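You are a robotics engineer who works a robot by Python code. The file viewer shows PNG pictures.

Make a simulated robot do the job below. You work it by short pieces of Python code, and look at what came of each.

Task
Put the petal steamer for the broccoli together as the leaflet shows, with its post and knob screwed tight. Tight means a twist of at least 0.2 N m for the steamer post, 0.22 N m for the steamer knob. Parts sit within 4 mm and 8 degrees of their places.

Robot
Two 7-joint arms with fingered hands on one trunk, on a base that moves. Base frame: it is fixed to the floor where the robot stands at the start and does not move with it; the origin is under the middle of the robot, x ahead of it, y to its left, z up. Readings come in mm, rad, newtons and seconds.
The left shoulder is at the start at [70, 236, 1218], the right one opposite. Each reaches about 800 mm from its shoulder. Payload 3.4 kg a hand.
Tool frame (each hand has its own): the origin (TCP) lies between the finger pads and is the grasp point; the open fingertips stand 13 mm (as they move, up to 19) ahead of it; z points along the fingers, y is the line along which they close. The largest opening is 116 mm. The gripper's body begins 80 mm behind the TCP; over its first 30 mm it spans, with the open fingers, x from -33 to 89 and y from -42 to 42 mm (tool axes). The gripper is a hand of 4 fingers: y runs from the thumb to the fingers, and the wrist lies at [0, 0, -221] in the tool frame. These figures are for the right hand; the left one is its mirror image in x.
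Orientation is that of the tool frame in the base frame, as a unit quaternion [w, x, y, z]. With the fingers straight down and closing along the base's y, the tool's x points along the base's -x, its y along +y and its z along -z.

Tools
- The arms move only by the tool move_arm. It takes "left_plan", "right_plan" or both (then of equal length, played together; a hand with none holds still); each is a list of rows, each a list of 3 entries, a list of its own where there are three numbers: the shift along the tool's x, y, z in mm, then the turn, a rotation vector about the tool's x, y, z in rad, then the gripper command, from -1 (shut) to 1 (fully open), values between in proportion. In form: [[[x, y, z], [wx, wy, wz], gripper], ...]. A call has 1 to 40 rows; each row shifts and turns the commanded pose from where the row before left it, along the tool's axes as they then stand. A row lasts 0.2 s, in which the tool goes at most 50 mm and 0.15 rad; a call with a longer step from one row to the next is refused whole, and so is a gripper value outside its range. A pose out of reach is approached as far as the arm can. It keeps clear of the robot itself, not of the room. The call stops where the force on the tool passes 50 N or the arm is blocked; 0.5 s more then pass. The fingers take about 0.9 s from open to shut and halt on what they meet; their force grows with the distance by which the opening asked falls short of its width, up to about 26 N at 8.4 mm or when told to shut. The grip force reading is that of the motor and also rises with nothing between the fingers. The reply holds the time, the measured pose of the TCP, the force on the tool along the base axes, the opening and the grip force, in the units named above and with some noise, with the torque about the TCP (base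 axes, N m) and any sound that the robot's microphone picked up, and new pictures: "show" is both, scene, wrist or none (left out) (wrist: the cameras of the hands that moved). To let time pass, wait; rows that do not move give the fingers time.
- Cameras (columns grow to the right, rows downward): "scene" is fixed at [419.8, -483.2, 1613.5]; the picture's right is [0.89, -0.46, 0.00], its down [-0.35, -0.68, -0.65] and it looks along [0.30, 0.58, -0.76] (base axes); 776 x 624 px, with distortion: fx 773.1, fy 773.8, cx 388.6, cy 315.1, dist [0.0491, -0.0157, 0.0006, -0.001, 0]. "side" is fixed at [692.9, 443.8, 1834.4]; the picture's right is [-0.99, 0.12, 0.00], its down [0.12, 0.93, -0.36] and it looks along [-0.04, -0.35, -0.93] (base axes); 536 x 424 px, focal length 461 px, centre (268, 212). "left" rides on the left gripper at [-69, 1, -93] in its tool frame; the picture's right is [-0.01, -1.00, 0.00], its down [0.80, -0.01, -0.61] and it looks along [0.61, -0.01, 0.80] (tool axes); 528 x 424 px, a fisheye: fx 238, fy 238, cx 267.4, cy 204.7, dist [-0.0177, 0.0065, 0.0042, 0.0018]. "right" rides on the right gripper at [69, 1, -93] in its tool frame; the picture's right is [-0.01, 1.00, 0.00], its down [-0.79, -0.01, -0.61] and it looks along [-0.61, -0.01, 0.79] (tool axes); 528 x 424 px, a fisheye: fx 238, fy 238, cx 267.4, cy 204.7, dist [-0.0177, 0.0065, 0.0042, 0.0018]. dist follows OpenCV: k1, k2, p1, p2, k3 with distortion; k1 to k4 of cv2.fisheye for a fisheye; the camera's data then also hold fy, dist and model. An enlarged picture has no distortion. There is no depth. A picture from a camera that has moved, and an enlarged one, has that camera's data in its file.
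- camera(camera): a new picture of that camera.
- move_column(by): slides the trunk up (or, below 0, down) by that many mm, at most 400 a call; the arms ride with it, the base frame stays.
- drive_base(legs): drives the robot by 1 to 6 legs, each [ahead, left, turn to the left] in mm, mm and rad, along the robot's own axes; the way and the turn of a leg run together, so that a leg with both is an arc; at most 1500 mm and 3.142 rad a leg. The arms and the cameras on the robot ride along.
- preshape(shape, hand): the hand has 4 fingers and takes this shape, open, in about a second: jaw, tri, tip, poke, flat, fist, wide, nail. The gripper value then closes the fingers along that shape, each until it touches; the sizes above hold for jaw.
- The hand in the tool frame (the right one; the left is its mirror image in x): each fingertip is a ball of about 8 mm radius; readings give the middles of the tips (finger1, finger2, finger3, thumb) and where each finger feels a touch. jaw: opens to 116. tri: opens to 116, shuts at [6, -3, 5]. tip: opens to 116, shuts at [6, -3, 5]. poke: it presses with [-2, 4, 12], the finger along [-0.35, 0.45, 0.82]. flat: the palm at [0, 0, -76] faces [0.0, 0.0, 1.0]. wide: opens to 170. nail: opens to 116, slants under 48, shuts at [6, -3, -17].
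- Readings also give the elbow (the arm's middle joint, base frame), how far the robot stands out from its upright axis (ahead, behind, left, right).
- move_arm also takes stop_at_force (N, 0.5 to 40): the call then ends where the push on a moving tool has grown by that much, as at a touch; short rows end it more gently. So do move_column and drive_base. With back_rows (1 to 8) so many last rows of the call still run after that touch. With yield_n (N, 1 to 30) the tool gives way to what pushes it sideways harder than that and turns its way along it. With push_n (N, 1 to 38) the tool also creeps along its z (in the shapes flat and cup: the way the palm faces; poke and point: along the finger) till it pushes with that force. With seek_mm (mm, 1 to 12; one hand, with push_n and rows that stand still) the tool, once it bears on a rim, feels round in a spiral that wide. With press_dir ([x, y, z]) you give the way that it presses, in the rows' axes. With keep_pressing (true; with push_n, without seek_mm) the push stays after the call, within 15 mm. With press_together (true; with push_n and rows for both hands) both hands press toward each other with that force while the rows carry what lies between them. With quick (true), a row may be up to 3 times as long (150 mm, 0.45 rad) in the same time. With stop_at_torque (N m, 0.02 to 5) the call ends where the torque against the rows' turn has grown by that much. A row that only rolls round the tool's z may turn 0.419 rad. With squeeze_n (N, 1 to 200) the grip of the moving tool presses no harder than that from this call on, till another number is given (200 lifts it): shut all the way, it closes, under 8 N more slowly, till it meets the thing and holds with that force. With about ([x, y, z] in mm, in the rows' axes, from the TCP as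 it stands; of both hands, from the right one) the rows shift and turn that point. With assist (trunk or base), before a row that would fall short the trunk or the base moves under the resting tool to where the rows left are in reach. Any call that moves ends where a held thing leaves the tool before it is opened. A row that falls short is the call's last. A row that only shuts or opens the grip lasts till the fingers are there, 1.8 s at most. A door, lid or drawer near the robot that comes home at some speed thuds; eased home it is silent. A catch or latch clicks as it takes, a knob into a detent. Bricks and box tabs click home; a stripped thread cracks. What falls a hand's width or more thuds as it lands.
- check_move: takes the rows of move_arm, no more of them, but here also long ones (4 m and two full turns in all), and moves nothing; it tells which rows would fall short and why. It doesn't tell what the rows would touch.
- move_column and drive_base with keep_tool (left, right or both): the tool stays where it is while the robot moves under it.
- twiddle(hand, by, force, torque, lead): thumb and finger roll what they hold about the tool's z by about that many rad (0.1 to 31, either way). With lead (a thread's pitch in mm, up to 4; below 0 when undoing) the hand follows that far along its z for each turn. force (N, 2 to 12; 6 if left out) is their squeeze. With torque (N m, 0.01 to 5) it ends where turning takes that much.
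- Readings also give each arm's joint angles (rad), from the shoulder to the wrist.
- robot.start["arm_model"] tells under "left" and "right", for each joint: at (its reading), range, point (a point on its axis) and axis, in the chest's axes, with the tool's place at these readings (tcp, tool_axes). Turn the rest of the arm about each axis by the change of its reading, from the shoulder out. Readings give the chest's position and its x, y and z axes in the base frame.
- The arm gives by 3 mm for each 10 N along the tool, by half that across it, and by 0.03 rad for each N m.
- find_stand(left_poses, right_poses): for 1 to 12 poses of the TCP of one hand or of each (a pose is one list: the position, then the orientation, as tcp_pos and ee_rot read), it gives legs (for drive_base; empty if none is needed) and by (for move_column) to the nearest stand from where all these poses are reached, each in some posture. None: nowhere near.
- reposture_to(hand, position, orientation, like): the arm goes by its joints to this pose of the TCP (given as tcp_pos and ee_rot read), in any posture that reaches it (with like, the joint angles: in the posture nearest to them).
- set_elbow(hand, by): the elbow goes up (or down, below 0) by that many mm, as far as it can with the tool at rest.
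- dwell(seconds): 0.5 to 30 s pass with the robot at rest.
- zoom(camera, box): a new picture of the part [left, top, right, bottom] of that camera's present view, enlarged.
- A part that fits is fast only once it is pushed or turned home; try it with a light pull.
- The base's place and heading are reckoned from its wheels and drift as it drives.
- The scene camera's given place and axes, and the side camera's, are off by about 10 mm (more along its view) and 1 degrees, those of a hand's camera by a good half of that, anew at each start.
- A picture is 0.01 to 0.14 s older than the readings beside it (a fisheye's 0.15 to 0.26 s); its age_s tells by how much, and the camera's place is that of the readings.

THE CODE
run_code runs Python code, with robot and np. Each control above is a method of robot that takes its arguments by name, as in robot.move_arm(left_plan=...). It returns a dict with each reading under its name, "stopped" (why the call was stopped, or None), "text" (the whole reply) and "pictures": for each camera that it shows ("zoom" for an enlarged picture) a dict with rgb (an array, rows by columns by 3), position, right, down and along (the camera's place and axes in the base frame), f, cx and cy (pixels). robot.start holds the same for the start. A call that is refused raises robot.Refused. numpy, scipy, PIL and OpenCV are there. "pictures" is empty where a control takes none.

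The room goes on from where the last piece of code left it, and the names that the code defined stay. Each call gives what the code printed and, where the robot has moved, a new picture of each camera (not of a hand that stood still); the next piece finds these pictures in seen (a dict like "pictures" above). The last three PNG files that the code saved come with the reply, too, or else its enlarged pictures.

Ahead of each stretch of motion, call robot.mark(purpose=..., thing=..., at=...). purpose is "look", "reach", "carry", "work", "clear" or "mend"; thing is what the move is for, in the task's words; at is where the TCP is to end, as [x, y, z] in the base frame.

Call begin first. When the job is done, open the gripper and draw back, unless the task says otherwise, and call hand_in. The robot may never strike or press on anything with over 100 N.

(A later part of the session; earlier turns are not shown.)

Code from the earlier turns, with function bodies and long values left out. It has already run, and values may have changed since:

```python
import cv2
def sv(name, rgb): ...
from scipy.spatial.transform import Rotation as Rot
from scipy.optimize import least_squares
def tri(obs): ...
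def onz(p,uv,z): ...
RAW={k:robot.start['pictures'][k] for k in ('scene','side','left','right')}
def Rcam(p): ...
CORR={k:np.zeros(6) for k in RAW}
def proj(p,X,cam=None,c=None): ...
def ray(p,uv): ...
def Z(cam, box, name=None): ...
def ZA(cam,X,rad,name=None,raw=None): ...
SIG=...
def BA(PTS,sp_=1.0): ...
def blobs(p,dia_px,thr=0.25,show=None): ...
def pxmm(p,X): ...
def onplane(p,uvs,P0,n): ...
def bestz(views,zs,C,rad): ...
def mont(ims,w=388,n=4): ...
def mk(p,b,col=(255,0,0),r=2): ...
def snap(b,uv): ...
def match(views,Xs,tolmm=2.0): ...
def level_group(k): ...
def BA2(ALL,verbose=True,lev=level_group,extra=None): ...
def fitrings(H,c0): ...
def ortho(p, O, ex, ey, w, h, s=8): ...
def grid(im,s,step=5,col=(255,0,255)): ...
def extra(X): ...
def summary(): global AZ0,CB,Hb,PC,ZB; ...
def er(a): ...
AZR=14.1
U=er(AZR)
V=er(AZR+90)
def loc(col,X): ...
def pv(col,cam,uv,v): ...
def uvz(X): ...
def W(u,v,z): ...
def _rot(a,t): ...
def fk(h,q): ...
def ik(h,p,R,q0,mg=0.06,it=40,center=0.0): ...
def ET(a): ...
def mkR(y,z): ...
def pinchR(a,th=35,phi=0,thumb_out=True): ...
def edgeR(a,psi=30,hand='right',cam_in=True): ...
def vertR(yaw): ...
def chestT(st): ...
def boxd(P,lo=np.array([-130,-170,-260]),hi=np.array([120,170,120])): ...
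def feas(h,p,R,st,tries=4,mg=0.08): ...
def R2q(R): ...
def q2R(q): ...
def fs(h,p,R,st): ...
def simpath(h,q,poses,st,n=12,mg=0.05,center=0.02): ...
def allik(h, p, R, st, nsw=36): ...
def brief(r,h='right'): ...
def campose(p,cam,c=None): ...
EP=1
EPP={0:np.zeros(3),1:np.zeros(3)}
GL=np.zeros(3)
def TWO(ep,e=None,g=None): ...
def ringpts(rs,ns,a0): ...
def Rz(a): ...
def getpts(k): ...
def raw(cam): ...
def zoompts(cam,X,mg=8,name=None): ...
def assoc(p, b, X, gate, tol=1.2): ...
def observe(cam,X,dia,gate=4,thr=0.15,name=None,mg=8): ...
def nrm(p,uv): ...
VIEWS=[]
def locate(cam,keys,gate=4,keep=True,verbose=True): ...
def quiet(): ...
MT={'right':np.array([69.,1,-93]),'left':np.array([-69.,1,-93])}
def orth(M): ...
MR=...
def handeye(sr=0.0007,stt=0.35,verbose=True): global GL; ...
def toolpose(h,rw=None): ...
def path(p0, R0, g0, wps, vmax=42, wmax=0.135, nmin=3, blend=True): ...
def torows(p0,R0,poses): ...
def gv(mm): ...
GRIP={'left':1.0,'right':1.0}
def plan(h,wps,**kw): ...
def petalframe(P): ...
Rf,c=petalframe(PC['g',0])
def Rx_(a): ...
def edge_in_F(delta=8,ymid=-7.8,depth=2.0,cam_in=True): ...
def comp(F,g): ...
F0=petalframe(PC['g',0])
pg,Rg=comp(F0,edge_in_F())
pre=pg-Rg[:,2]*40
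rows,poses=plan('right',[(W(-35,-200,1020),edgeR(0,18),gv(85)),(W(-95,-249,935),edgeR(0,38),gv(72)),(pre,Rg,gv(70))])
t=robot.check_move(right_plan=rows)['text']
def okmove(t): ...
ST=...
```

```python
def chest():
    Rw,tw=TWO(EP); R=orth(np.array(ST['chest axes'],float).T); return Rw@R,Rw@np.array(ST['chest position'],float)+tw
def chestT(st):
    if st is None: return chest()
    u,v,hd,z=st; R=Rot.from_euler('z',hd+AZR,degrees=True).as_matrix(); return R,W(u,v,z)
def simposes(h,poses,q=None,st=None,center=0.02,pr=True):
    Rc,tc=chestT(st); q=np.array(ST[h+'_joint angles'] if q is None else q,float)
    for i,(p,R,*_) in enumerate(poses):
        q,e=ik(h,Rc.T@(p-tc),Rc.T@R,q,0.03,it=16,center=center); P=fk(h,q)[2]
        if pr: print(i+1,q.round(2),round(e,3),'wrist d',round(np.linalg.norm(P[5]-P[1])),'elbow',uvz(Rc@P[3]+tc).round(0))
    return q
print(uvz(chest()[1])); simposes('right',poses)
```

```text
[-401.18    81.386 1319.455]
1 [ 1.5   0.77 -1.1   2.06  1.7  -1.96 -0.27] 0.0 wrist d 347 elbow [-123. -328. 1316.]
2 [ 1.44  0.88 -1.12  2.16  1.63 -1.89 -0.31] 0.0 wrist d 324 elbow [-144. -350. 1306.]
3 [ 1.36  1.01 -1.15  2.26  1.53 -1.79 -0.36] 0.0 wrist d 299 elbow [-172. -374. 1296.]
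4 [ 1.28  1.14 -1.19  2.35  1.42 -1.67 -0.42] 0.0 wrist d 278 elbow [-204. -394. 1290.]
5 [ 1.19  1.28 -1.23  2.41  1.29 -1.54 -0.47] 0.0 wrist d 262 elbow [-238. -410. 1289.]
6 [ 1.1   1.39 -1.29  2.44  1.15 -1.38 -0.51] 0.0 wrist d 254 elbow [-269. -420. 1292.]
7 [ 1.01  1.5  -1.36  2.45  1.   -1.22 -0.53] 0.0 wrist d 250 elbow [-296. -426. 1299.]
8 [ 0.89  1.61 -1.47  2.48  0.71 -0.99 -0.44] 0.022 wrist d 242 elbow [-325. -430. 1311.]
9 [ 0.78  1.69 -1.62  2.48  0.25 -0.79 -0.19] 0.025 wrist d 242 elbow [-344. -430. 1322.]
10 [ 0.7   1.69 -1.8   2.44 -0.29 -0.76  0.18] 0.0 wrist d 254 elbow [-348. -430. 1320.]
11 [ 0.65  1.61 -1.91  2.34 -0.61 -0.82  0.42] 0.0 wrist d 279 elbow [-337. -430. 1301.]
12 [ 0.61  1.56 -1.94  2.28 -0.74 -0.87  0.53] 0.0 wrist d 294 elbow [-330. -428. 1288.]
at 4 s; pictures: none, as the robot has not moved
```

```python
rows,poses=plan('right',[(W(-15,-250,1060),edgeR(0,12),gv(90)),(W(-85,-305,945),edgeR(0,28),gv(74)),(W(-116,-268,903),edgeR(0,41),gv(70)),(pre,Rg,gv(70))])
simposes('right',poses)
print(len(rows)); t=robot.check_move(right_plan=rows)['text']; print(t)
if okmove(t):
    robot.mark(purpose="reach", thing="green petal", at=[float(x) for x in pg])
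    r=robot.move_arm(right_plan=rows); GRIP['right']=rows[-1][2]; print(r['text']); ST=r
```

```text
1 [ 1.5   0.77 -1.1   2.04  1.71 -1.97 -0.29] 0.0 wrist d 351 elbow [-124. -330. 1317.]
2 [ 1.45  0.89 -1.11  2.12  1.66 -1.91 -0.35] 0.0 wrist d 333 elbow [-146. -353. 1309.]
3 [ 1.39  1.03 -1.12  2.19  1.6  -1.83 -0.44] 0.0 wrist d 315 elbow [-176. -378. 1302.]
4 [ 1.32  1.17 -1.14  2.25  1.52 -1.73 -0.53] 0.0 wrist d 302 elbow [-210. -398. 1298.]
5 [ 1.24  1.31 -1.16  2.28  1.45 -1.61 -0.63] 0.0 wrist d 293 elbow [-245. -414. 1299.]
6 [ 1.17  1.43 -1.2   2.29  1.39 -1.48 -0.72] 0.0 wrist d 291 elbow [-276. -423. 1304.]
7 [ 1.1   1.54 -1.24  2.3   1.32 -1.33 -0.8 ] 0.0 wrist d 290 elbow [-304. -428. 1312.]
8 [ 1.02  1.67 -1.32  2.35  1.2  -1.12 -0.8 ] 0.0 wrist d 277 elbow [-335. -430. 1325.]
9 [ 0.93  1.77 -1.43  2.39  1.   -0.89 -0.74] 0.0 wrist d 267 elbow [-359. -429. 1339.]
10 [ 0.86  1.83 -1.57  2.39  0.72 -0.69 -0.6 ] 0.0 wrist d 267 elbow [-372. -427. 1347.]
11 [ 0.86  1.83 -1.77  2.37  0.27 -0.57 -0.29] 0.0 wrist d 271 elbow [-375. -427. 1343.]
12 [ 0.94  1.76 -2.06  2.35 -0.34 -0.62  0.18] 0.0 wrist d 276 elbow [-369. -428. 1325.]
13 [ 0.94  1.64 -2.22  2.31 -0.66 -0.78  0.45] 0.0 wrist d 287 elbow [-346. -430. 1303.]
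14 [ 0.91  1.55 -2.24  2.28 -0.74 -0.87  0.53] 0.0 wrist d 294 elbow [-329. -428. 1289.]
14
every row is in reach
right fingertips at the last pose, as now bent (base frame): [[535.0, -131.0, 878.0], [561.0, -125.0, 905.0], [592.0, -253.0, 905.0], [566.0, -259.0, 878.0]]
t: 7.7
left_tcp_pos: [692.3, 379.5, 1268.7]
left_ee_rot: [0.0, -0.117, 0.993, -0.001]
left_contact_force: [-0.3, 0.0, -0.8]
left_ft_torque: [-0.02, 0.01, -0.01]
left_opening: 115.8
left_grasp_force: 0.1
left_shape: jaw
left_fingertips: [[-19.0, 66.1, 5.3], [18.9, 66.3, 5.4], [18.7, -66.1, 5.3], [-19.9, -66.2, 4.9]]
left_joint angles: [1.703, 0.518, -1.21, 1.176, -1.63, 2.009, -0.906]
left_elbow: [426.4, 468.7, 1364.5]
right_tcp_pos: [558.9, -191.7, 893.6]
right_ee_rot: [0.381, -0.111, 0.917, 0.048]
right_contact_force: [-0.7, -0.6, -0.2]
right_ft_torque: [-0.02, -0.03, 0.04]
right_opening: 70.9
right_grasp_force: 0.1
right_shape: jaw
right_fingertips: [[18.8, 42.8, 5.3], [-18.7, 42.5, 5.0], [-18.8, -42.7, 4.8], [18.7, -42.8, 4.6]]
right_joint angles: [1.086, 1.539, -2.428, 2.29, -0.745, -0.901, 0.541]
right_elbow: [397.9, -418.9, 1288.1]
right joints allow a turn about the tool's z of: [2.443, -3.491]
trunk travel left (down, up): [-827.0, 113.0]
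robot x, y, heading: [201.5, 55.4, 0.234]
stands out: [650.0, 263.0, 422.0, 575.0]
chest position: [201.3, 56.2, 1321.1]
chest axes: [[0.9729, 0.2313, -0.0021], [-0.2313, 0.9729, 0.0006], [0.0021, -0.0001, 1.0]]
at 8 s; pictures: scene, right, side
```

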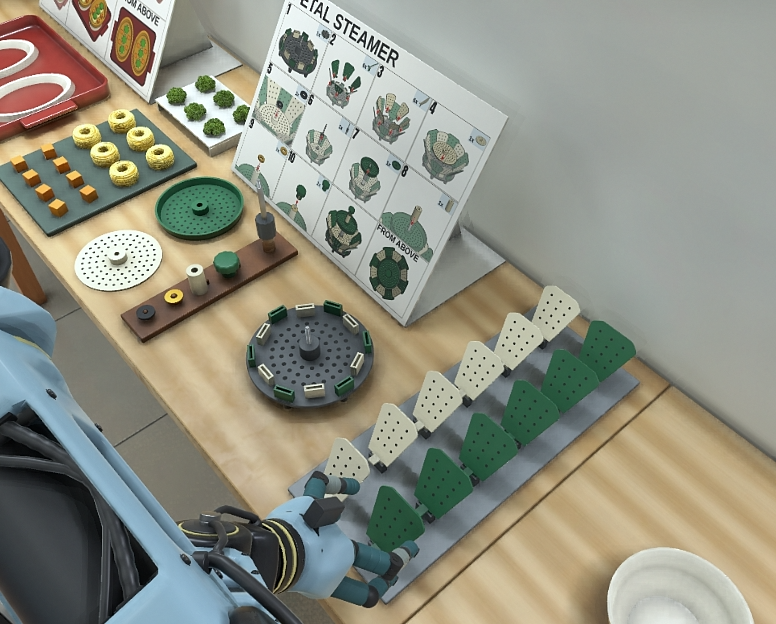

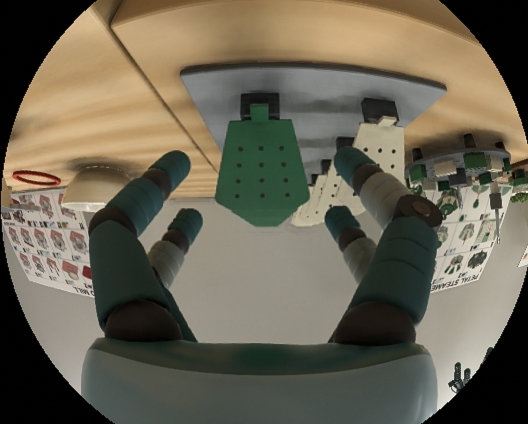

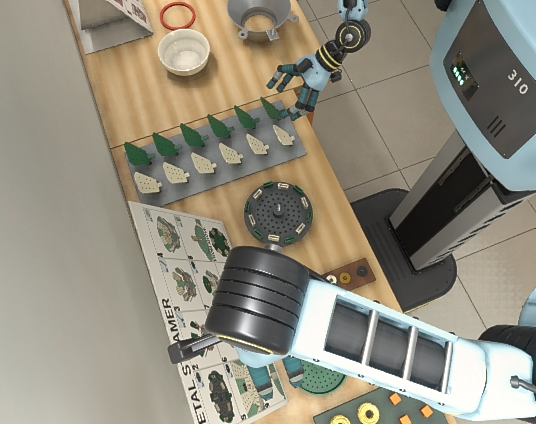

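```python
locate('right',[('g',0),('c',0),('c',1)],6)
handeye()
p,R=toolpose('right'); print('err in tool',R.T@(pre-p),Rot.from_matrix(R.T@Rg).as_rotvec())
ims=[]
zz=Z('right',[120,90,400,290])
zz['Rw'],zz['tw']=RAW['right']['Rw'],RAW['right']['tw']
for x in (19,-19):
    ims.append(grid(ortho(zz,p+R@[x,0,-20],R[:,1],-R[:,2],140,100,5),5,10))
sv('z1.png',mont(ims,700,2))
tips=np.array(ST['right_fingertips'])@R.T+p
ims=[]
for cam in ('scene','side'):
    raw(cam); z=ZA(cam,p,70); im=z['rgb'].copy()
    for t in tips:
        u=proj(z,t)[0]; cv2.circle(im,(int(u[0]*16),int(u[1]*16)),int(8*pxmm(z,t)*16),(255,0,0),1,cv2.LINE_AA,4)
    ims.append(im)
im=zz['rgb'].copy()
for t in tips:
    u=proj(zz,t)[0]; cv2.circle(im,(int(u[0]*16),int(u[1]*16)),int(8*pxmm(zz,t)*16),(255,0,0),1,cv2.LINE_AA,4)
sv('z2.png',mont(ims+[im],776,2))
```

```text
locate right {('g', 0): 12, ('c', 0): 0, ('c', 1): 0} med 0.012 max 0.02 rot [3.  0.8 4.3] shift [ 2.73 -1.49  0.48] at pts [-2.56  1.31 -0.03]
left [-0.9 -7.9 -4.   3.6 -2.6  1.9] sd [1.5 2.1 2.5 3.2 1.  1.6]
right [-3.9 -0.3 11.   3.9 -0.3 -3.1] sd [1.4 2.  2.5 3.2 1.1 0.8]
GL [ 0.3 -0.8 -2.2] {0: [-1.0, 1.3, 4.7], 1: [-1.3, 2.4, 10.3]}
   right 0 [ 0.11  0.2   0.28 -0.27 -0.03 -0.32]
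   right 1 [-0.11  0.02 -0.24  0.1   0.54  0.29]
   left 1 [ 1.04 -0.3   0.27 -0.31 -0.25 -0.21]
   right 1 [ 2.65 -2.89  0.54  0.07 -0.    0.43]
err in tool [1.182 0.862 0.319] [ 0.002 -0.001  0.001]
at 8 s; pictures: z1.png, z2.png
```

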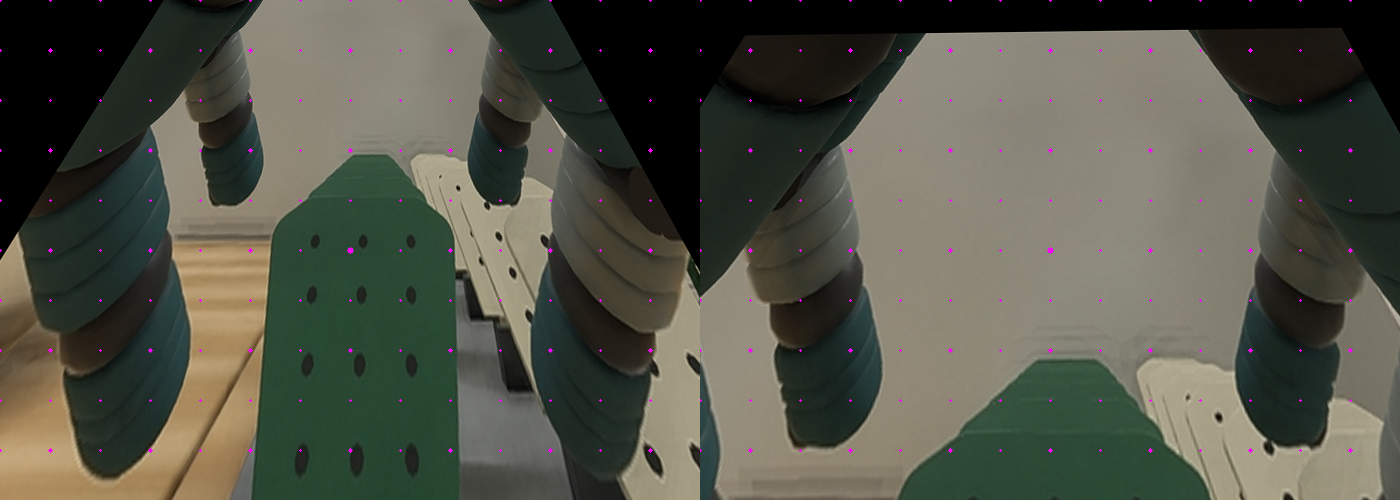

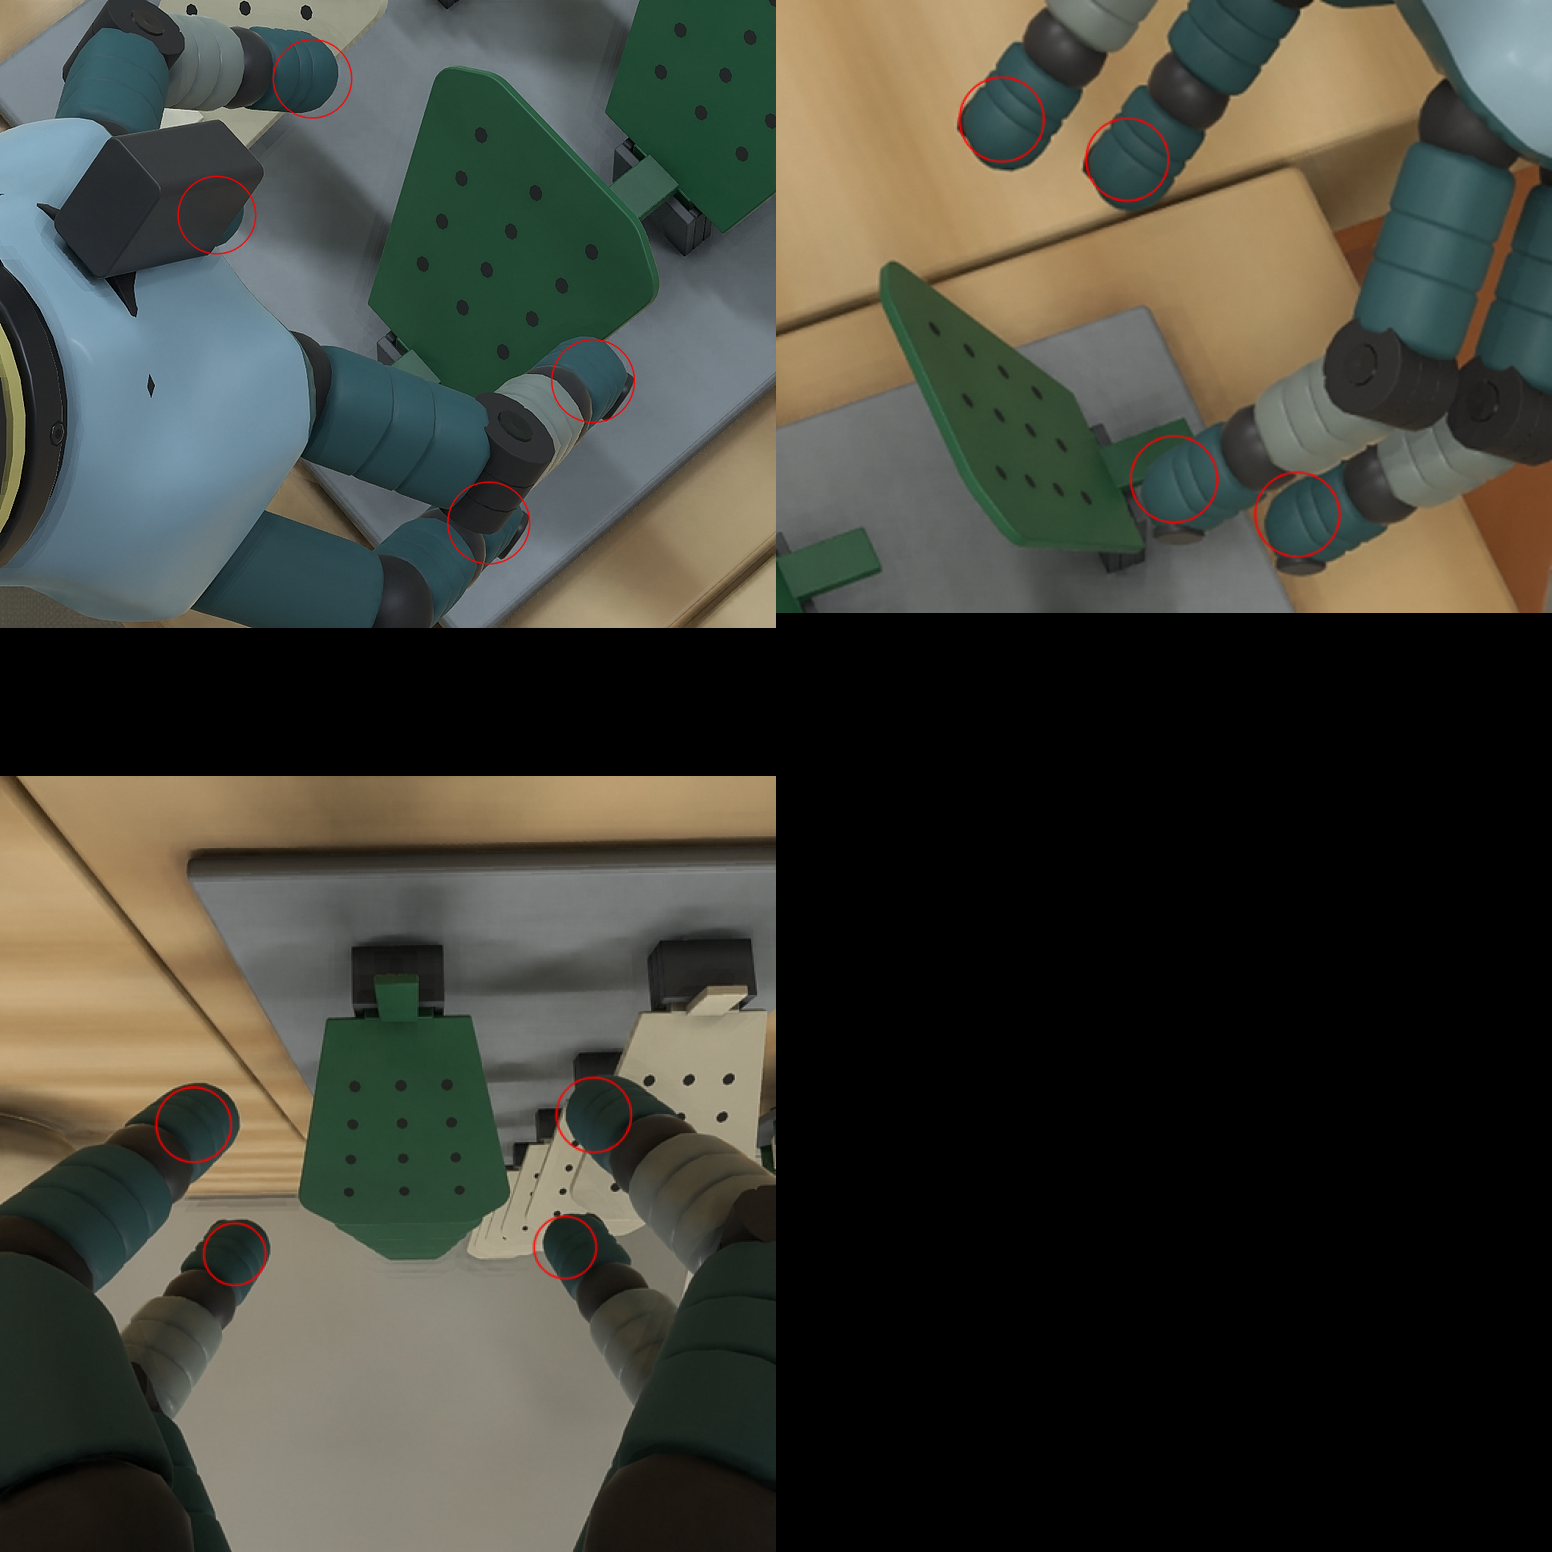

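```python
Rw_,tw_=campose(RAW['right'],'right')
FC=[('right',Rw_.T@(p+R@[19,2.0,5]-tw_),1,0.,0.3),('right',Rw_.T@(p+R@[-19,1.7,5]-tw_),1,0.,0.3),
    ('right',Rw_.T@(p+R@[0,1.8,5]-tw_),0,0.,1.0),('right',Rw_.T@(p+R@[0,1.8,5]-tw_),2,5.,1.0)]
def cam2tool(h,Y,c=None):
    c=CORR[h] if c is None else c
    return MT[h]+MR[h]@(Rot.from_rotvec(c[:3]).as_matrix()@Y+c[3:])
def handeye(sr=0.0007,stt=0.35,verbose=True):
    global GL
    eps=sorted(EPP)
    def unpack(v): return {'left':v[:6],'right':v[6:12]},v[12:15],{e:v[15+3*i:18+3*i] for i,e in enumerate(eps)}
    Ls=[np.linalg.cholesky(np.linalg.inv(np.linalg.inv(V_['H'])+np.diag([sr**2]*3+[stt**2]*3))).T for V_ in VIEWS]
    def errs(v):
        C,g,E=unpack(v); out=[]
        for V_ in VIEWS:
            c=C[V_['cam']]; Rw,tw=TWO(V_['ep'],E[V_['ep']],g)
            R=Rw@V_['R']@Rot.from_rotvec(c[:3]).as_matrix(); t=Rw@(V_['t']+V_['R']@c[3:])+tw
            out.append(np.r_[Rot.from_matrix(R.T@V_['Rw']).as_rotvec(),V_['tw']-t])
        return out
    def res(v):
        C,g,E=unpack(v)
        return np.concatenate([L@e for L,e in zip(Ls,errs(v))]+[C[h]/SIG[h] for h in C]+[g/[8,.002,.002]]+[E[e]/[15,15,.03] for e in eps]+[[(cam2tool(h,Y,C[h])[k]-val)/sg for h,Y,k,val,sg in FC]])
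    v0=np.r_[CORR['left'],CORR['right'],GL,np.concatenate([EPP[e] for e in eps])]
    s=least_squares(res,v0,x_scale='jac',loss='soft_l1',f_scale=2); C,GL,E=unpack(s.x); CORR.update(C); EPP.update(E)
    sd=np.sqrt(np.diag(np.linalg.inv(s.jac.T@s.jac)))
    if verbose:
        k=np.array([1000]*3+[1]*3)
        for i,h in enumerate(('left','right')): print(h,(CORR[h]*k).round(1),'sd',(sd[6*i:6*i+6]*k).round(1))
        print('GL',(GL*[1,1000,1000]).round(1),{e:(EPP[e]*[1,1,1000]).round(1).tolist() for e in eps})
        for V_,e in list(zip(VIEWS,errs(s.x)))[-4:]: print('  ',V_['cam'],V_['ep'],(e*k).round(2))
handeye()
def go(h,wps,check=True,pk={},**kw):
    global ST
    rows,poses=plan(h,wps,**pk)
    if check:
        t=robot.check_move(**{h+'_plan':rows})['text']
        if not okmove(t): print('NOT MOVED:',t); return None
    r=robot.move_arm(**{h+'_plan':rows},**kw); GRIP[h]=rows[-1][2]; ST=r; brief(r,h); raw(h); return r
def grip(h,mm,n=1,**kw):
    global ST
    r=robot.move_arm(**{h+'_plan':[[[0,0,0],[0,0,0],gv(mm)]]*n},**kw); GRIP[h]=gv(mm); ST=r; brief(r,h); print(r[h+'_fingertips'],{k:v for k,v in r.items() if 'touch' in k}); raw(h); return r
p,R=toolpose('right'); print('err in tool',R.T@(pre-p))
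r=go('right',[(pg-V*0.8-Rg[:,2]*20,Rg,gv(70)),(pg-V*0.8,Rg,gv(70))],pk=dict(vmax=10),stop_at_force=4)
locate('right',[('g',0)],4,keep=False); p,R=toolpose('right'); print('err in tool',R.T@(pg-p),Rot.from_matrix(R.T@Rg).as_rotvec())
ZA('scene',pg,60,'z1.png'); raw('side'); ZA('side',pg,60,'z2.png')
```

```text
left [-1.  -7.6 -4.4  5.2 -2.5  2.1] sd [1.4 1.9 2.2 0.8 0.9 1.2]
right [-3.8 -0.1 10.6  2.  -0.3 -3.1] sd [1.4 1.8 2.2 0.3 0.8 0.6]
GL [ 0.4 -0.8 -2.3] {0: [-0.8, 3.0, 4.2], 1: [-1.7, 4.2, 9.8]}
   right 0 [ 0.11  0.21  0.27 -0.27 -0.02 -0.31]
   right 1 [-0.11  0.03 -0.23  0.09  0.56  0.28]
   left 1 [ 1.04 -0.3   0.26 -0.31 -0.25 -0.22]
   right 1 [ 2.66 -2.68  0.88  0.1  -0.06  0.43]
err in tool [ 1.194 -0.979  0.376]
t 10.1 stop None pos [588.1, -186.7, 865.6] F [-0.6, -0.4, -0.3] T [0.04, 0.0, -0.01] open 70.9 grip 0.1 q [0.92, 1.417, -2.218, 2.157, -0.682, -0.88, 0.576]
locate right {('g', 0): 12} med 0.013 max 0.03 rot [ 1.6 -1.6  1.6] shift [-0.63  0.94 -0.4 ] at pts [ 0.6  -0.74  0.6 ]
err in tool [0.853 0.22  0.678] [ 0.004 -0.001  0.002]
at 10 s; pictures: scene, right, side, z1.png, z2.png
```

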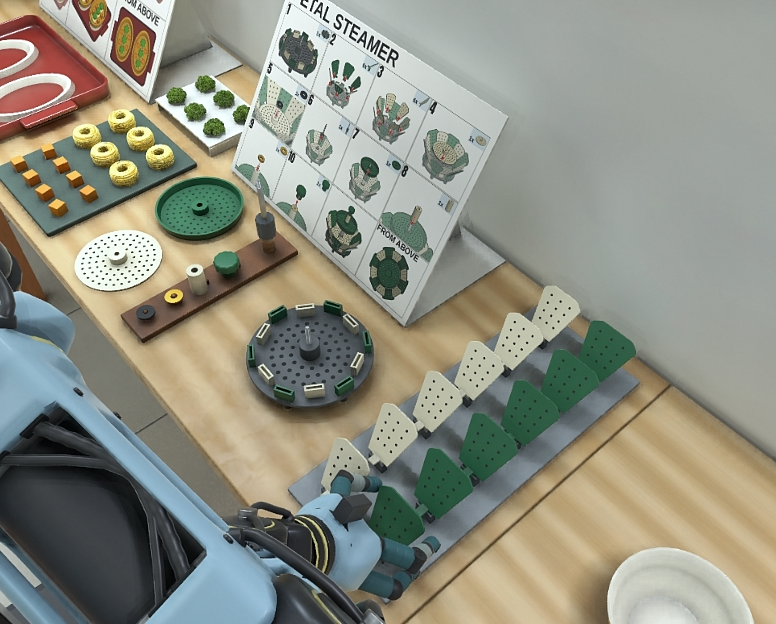

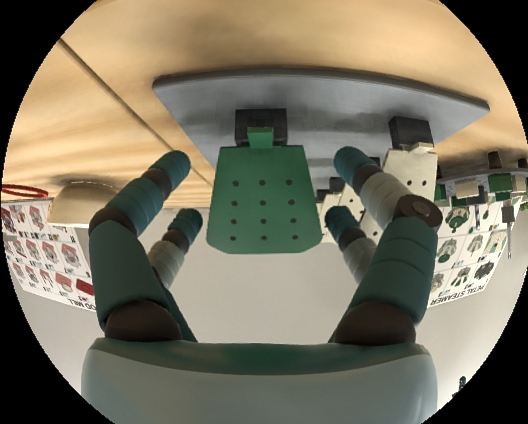

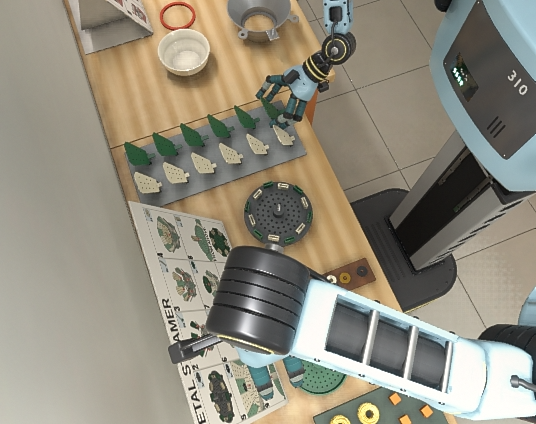

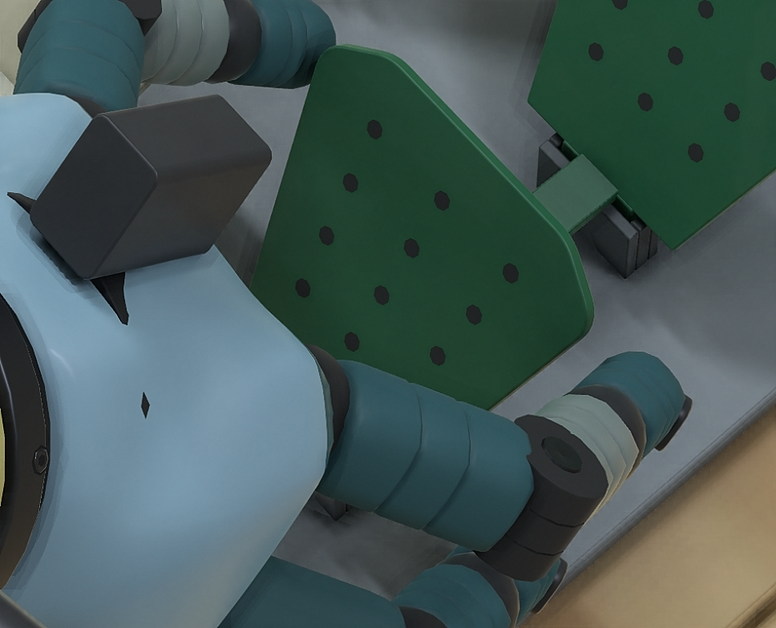

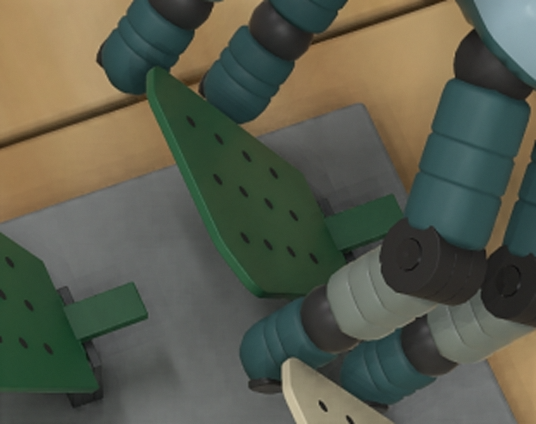

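```python
def fitobj(M,R0,t0,obs,prior=(0.1,10)):
    # M: model points; obs: list of (picture, indices, pixels)
    def res(v):
        R=Rot.from_rotvec(v[:3]).as_matrix()@R0; X=M@R.T+t0+v[3:]; out=[]
        for p,i,uv in obs:
            Rc,tc=campose(p,p['cam']); Y=(X[i]-tc)@Rc; rr=np.linalg.norm(Y,axis=1)[:,None]
            out.append(((Y/rr-nrm(p,uv))*rr/0.05).ravel())
        return np.concatenate(out+[v[:3]/prior[0],v[3:]/prior[1]])
    s=least_squares(res,np.zeros(6),loss='soft_l1',x_scale=[.01]*3+[1]*3)
    e=np.linalg.norm(s.fun[:-6].reshape(-1,3),axis=1)*0.05
    return Rot.from_rotvec(s.x[:3]).as_matrix()@R0,t0+s.x[3:],e
PM={}
for col in 'gc':
    L=[(PC[col,i]-petalframe(PC[col,i])[1])@petalframe(PC[col,i])[0] for i in range(6)]; PM[col]=np.mean(L,0); PM[col][:,2]=0
def findpetal(col,F,cams,gate=5,back=False,name=None,verbose=True):
    obs=[]; M=PM[col]
    ims=[]
    for cam in cams:
        R,t=F; front=(campose(RAW[cam],cam)[1]-t)@R[:,2]<0
        Mm=M if front else M+[0,0,2.8]
        o=observe(cam,Mm@R.T+t,3.6,gate)
        if o is not None: ims.append(mk(mk(o[0],proj(o[0],Mm@R.T+t),(0,0,255)),o[2]))
        if o is not None and len(o[1])>=4: obs.append((o[0],o[1]+(0 if front else 12),o[2]))
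    if name: sv(name,mont(ims,520,len(ims)))
    if not obs: print('petal not found'); return None
    R,t,e=fitobj(np.vstack([M,M+[0,0,2.8]]),F[0],F[1],obs)
    if verbose: print('petal',[(o[0]['cam'],len(o[1])) for o in obs],'err med %.3f max %.3f'%(np.median(e),e.max()),'moved',(F[0].T@(t-F[1])).round(2),np.degrees(Rot.from_matrix(F[0].T@R).as_rotvec()).round(2))
    return R,t
robot.mark(purpose="reach", thing="green petal", at=[float(x) for x in pg])
r=grip('right',20,squeeze_n=8)
print(r['text'])
locate('right',[('g',0)],4,keep=False); raw('scene'); raw('side')
F=findpetal('g',F0,['scene','side'],name='z1.png')
```

```text
t 12.4 stop stopped in row 1 (right hand): the held thing left the tool; the commanded pose is now the measured one pos [588.4, -186.6, 864.6] F [-0.7, -0.3, 0.6] T [0.01, 0.0, 0.0] open 19.0 grip 0.0 q [0.92, 1.414, -2.218, 2.155, -0.682, -0.881, 0.576]
[[19.0, 17.2, 3.9], [-19.4, 18.4, 5.2], [-18.8, -17.6, 5.3], [18.9, -17.4, 4.7]] {}
t: 12.4
left_tcp_pos: [692.6, 379.6, 1268.5]
left_ee_rot: [0.0, -0.117, 0.993, 0.0]
left_contact_force: [-0.1, 0.0, -0.6]
left_mean force: [0.14, 0.05, -0.25]
left_ft_torque: [0.04, 0.01, -0.02]
left_opening: 115.8
left_grasp_force: 0.1
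left_shape: jaw
left_fingertips: [[-19.0, 66.1, 5.3], [18.9, 66.3, 5.4], [18.7, -66.1, 5.3], [-19.9, -66.2, 4.9]]
left_joint angles: [1.707, 0.517, -1.208, 1.169, -1.63, 2.012, -0.908]
left_elbow: [427.2, 467.3, 1362.7]
right_tcp_pos: [588.4, -186.6, 864.6]
right_ee_rot: [0.381, -0.112, 0.917, 0.048]
right_contact_force: [-0.7, -0.3, 0.6]
right_mean force: [0.33, -0.17, -0.07]
right_ft_torque: [0.01, 0.0, 0.0]
right_opening: 19.0
right_grasp_force: 0.0
right_shape: jaw
right_fingertips: [[19.0, 17.2, 3.9], [-19.4, 18.4, 5.2], [-18.8, -17.6, 5.3], [18.9, -17.4, 4.7]]
right_joint angles: [0.92, 1.414, -2.218, 2.155, -0.682, -0.881, 0.576]
right_elbow: [423.9, -408.2, 1265.5]
right joints allow a turn about the tool's z of: [2.443, -3.665]
trunk travel left (down, up): [-826.0, 114.0]
robot x, y, heading: [201.5, 55.4, 0.234]
stands out: [651.0, 263.0, 421.0, 572.0]
chest position: [201.3, 55.6, 1318.4]
chest axes: [[0.9729, 0.2313, -0.0023], [-0.2313, 0.9729, 0.0007], [0.0024, -0.0001, 1.0]]
stopped in row 1 (right hand): the held thing left the tool; the commanded pose is now the measured one
Traceback (most recent call last):
  File "code38", line 33, in <module>
    locate('right',[('g',0)],4,keep=False); raw('scene'); raw('side')
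    ~~~~~~^^^^^^^^^^^^^^^^^^^^^^^^^^^^^^^^
  File "code30", line 62, in locate
    X=np.vstack(Xs); D=np.vstack(Ds); R0,t0=campose(rw,cam)
ValueError: need at least one array to concatenate
at 13 s; pictures: scene, right, side, 209_zoom.png
```

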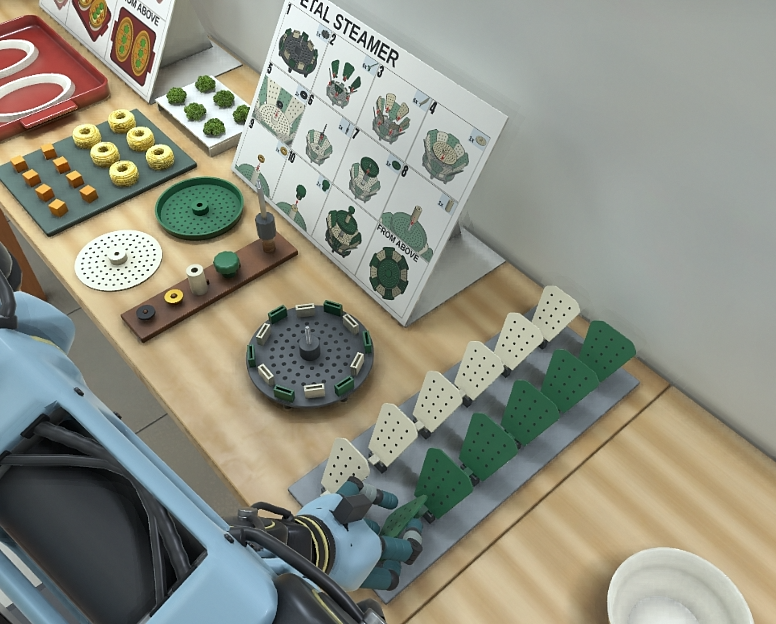

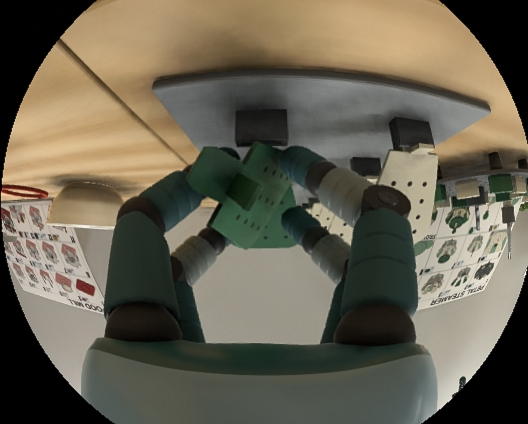

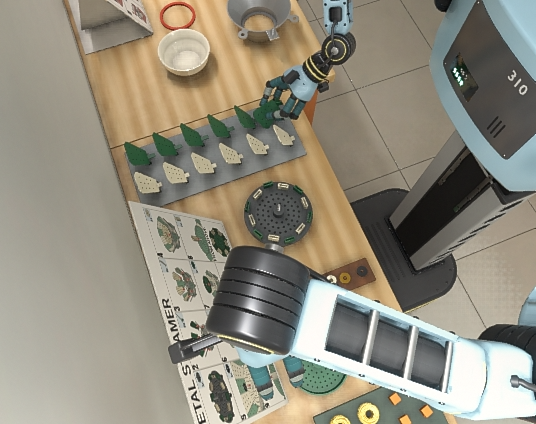

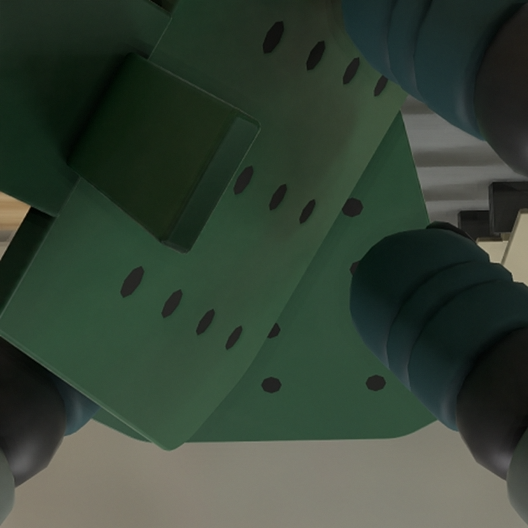

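```python
raw('right'); raw('scene'); raw('side')
m1=Z('right',[170,110,340,280],'z1.png'); m1['ep']=EP
m2=ZA('scene',pg+[0,0,10],65,'z2.png'); m3=ZA('side',pg+[0,0,10],65,'z3.png')
```

```text
at 13 s; pictures: z1.png, z2.png, z3.png
```

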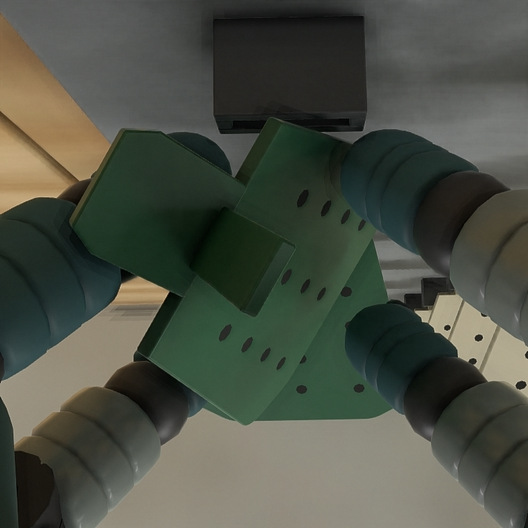

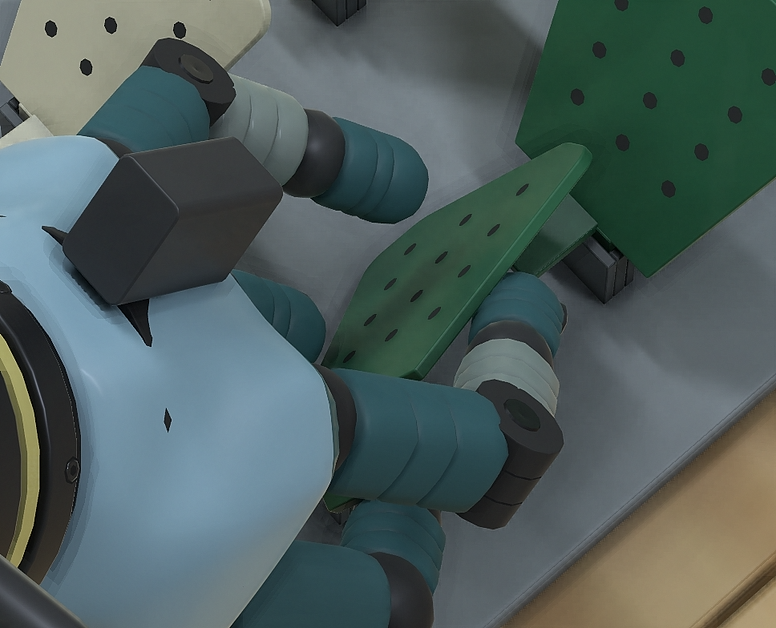

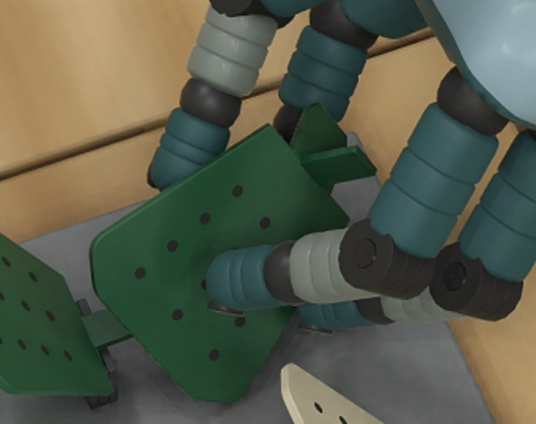

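```python
idx=np.array([11,8,5,2,10,1,4,0,3]); uv=np.array([(237,190),(205,218),(172,246),(139,273),(264,222),(177,314),(204,285),(213,355),(240,321)],float)
best=[]
for k in range(20):
    R,t,e=fitobj(PM['g'],Rot.random(random_state=k).as_matrix(),pg,[(m3,idx,uv)],prior=(10,30)); best.append((np.median(e),R,t))
best.sort(key=lambda b:b[0])
for b in best[:8]: print(round(b[0],2),uvz(b[2]),b[1][:,2]@U,b[1][:,2]@V,b[1][2,2])
sv('z1.png',mont([mk(m,proj(m,PM['g']@best[0][1].T+best[0][2])) for m in (m1,m2,m3)],520,3))
```

```text
0.12 [ -67.246 -240.784  866.937] 0.16074237334779912 -0.8394502326150487 -0.5191196358962518
0.12 [ -67.246 -240.784  866.937] 0.1607417301336896 -0.8394501746578508 -0.5191199287838327
0.12 [ -67.246 -240.784  866.937] 0.1607413513814668 -0.8394500850897364 -0.519120190898885
0.12 [ -67.246 -240.784  866.937] 0.1607420983530393 -0.8394499113209698 -0.5191202405996874
0.12 [ -67.246 -240.784  866.937] 0.1607416736671675 -0.8394499656641361 -0.5191202842243389
0.12 [ -67.246 -240.784  866.937] 0.16074129232936304 -0.8394502431188294 -0.5191199536407975
0.12 [ -67.246 -240.784  866.937] 0.16074259161552282 -0.8394497473107732 -0.5191203530787477
0.12 [ -67.246 -240.784  866.937] 0.16074113587720462 -0.8394497818135543 -0.5191207480443076
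at 13 s; pictures: z1.png
```

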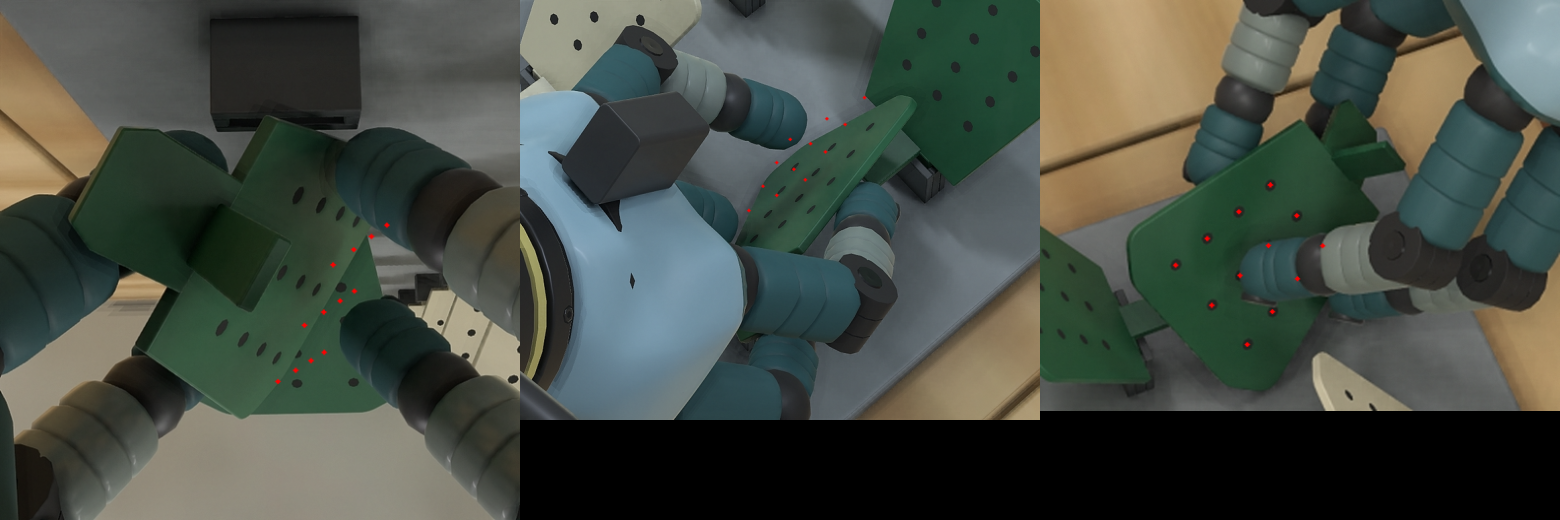

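```python
o3=(m3,idx,uv)
o1=(m1,np.array([11,8,5,2,10,7,4,9,6,3,0]),np.array([(225,332),(248,346),(266,356),(281,364),(286,277),(305,286),(321,293),(302,199),(326,208),(345,217),(361,225)],float))
o2=(m2,np.array([2,5,1,0]),np.array([(523,189),(493,229),(466,219),(410,249)],float))
R,t,e=fitobj(PM['g'],best[0][1],best[0][2],[o3,o1,o2],prior=(10,30)); print(e.round(2))
FM=(R,t); p_,R_=toolpose('right')
print('in tool',R_.T@(t-p_),R_.T@R, uvz(t))
OUT={'g':np.array([(-19,-34),(19,-34),(33,18),(31,22),(21,29),(-21,29),(-31,22),(-33,18)],float),'c':np.array([(-16.5,-34),(16.5,-34),(28,18),(26,22),(16,29),(-16,29),(-26,22),(-28,18)],float)}
print('outline uvz',np.array([uvz(t+R@[x,y,1.4]) for x,y in OUT['g']]).round(1))
print('tips in petal frame',((np.array(ST['right_fingertips'])@R_.T+p_)-t)@R)
sv('z1.png',mont([mk(m,proj(m,PM['g']@R.T+t)) for m in (m1,m2,m3)],520,3))
```

```text
[ 0.08  0.24  0.47  0.56  0.24  0.15  0.67  0.23  0.57  5.19  5.54  8.01 11.02  1.61  2.55  5.53  3.34  1.04  3.87  7.44  0.32  0.35  0.06  0.42]
in tool [-6.292  3.464 14.312] [[ 0.866 -0.435  0.245]
 [ 0.42   0.369 -0.829]
 [ 0.27   0.821  0.502]] [ -69.168 -245.819  858.777]
outline uvz [[ -91.  -267.6  882.5]
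 [-107.1 -251.8  852. ]
 [ -66.9 -226.5  826.6]
 [ -62.5 -225.8  827.1]
 [ -52.1 -227.3  833.3]
 [ -34.3 -244.9  867.1]
 [ -36.3 -251.7  877. ]
 [ -39.  -254.   879.7]]
tips in petal frame [[ 24.871 -14.48  -10.419]
 [ -7.547   3.728 -20.176]
 [-22.115  -9.739   9.871]
 [ 10.473 -26.551  18.647]]
at 13 s; pictures: z1.png
```

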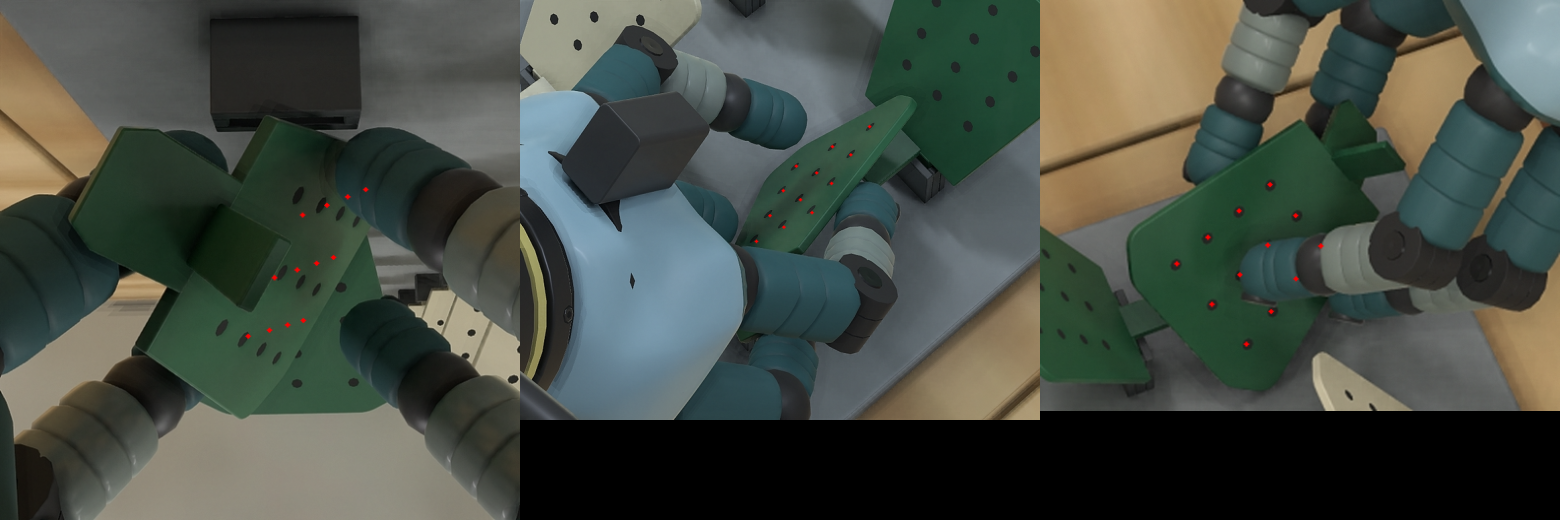

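```python
r=robot.dwell(seconds=1.0); ST=r; brief(r); print(r['right_fingertips'])
raw('right'); raw('scene'); raw('side')
m1=Z('right',[170,110,340,280],'z1.png'); m1['ep']=EP
m2=ZA('scene',pg+[0,0,10],65,'z2.png'); m3=ZA('side',pg+[0,0,10],65,'z3.png')
```

```text
t 13.5 stop None pos [588.4, -186.6, 864.6] F [-0.3, -0.3, -0.2] T [0.03, 0.02, 0.03] open 19.1 grip 0.1 q [0.92, 1.414, -2.218, 2.155, -0.682, -0.881, 0.576]
[[18.9, 17.7, 5.6], [-19.4, 18.4, 5.2], [-18.8, -17.6, 5.3], [18.9, -17.4, 4.7]]
at 14 s; pictures: scene, side, z1.png, z2.png, z3.png
```

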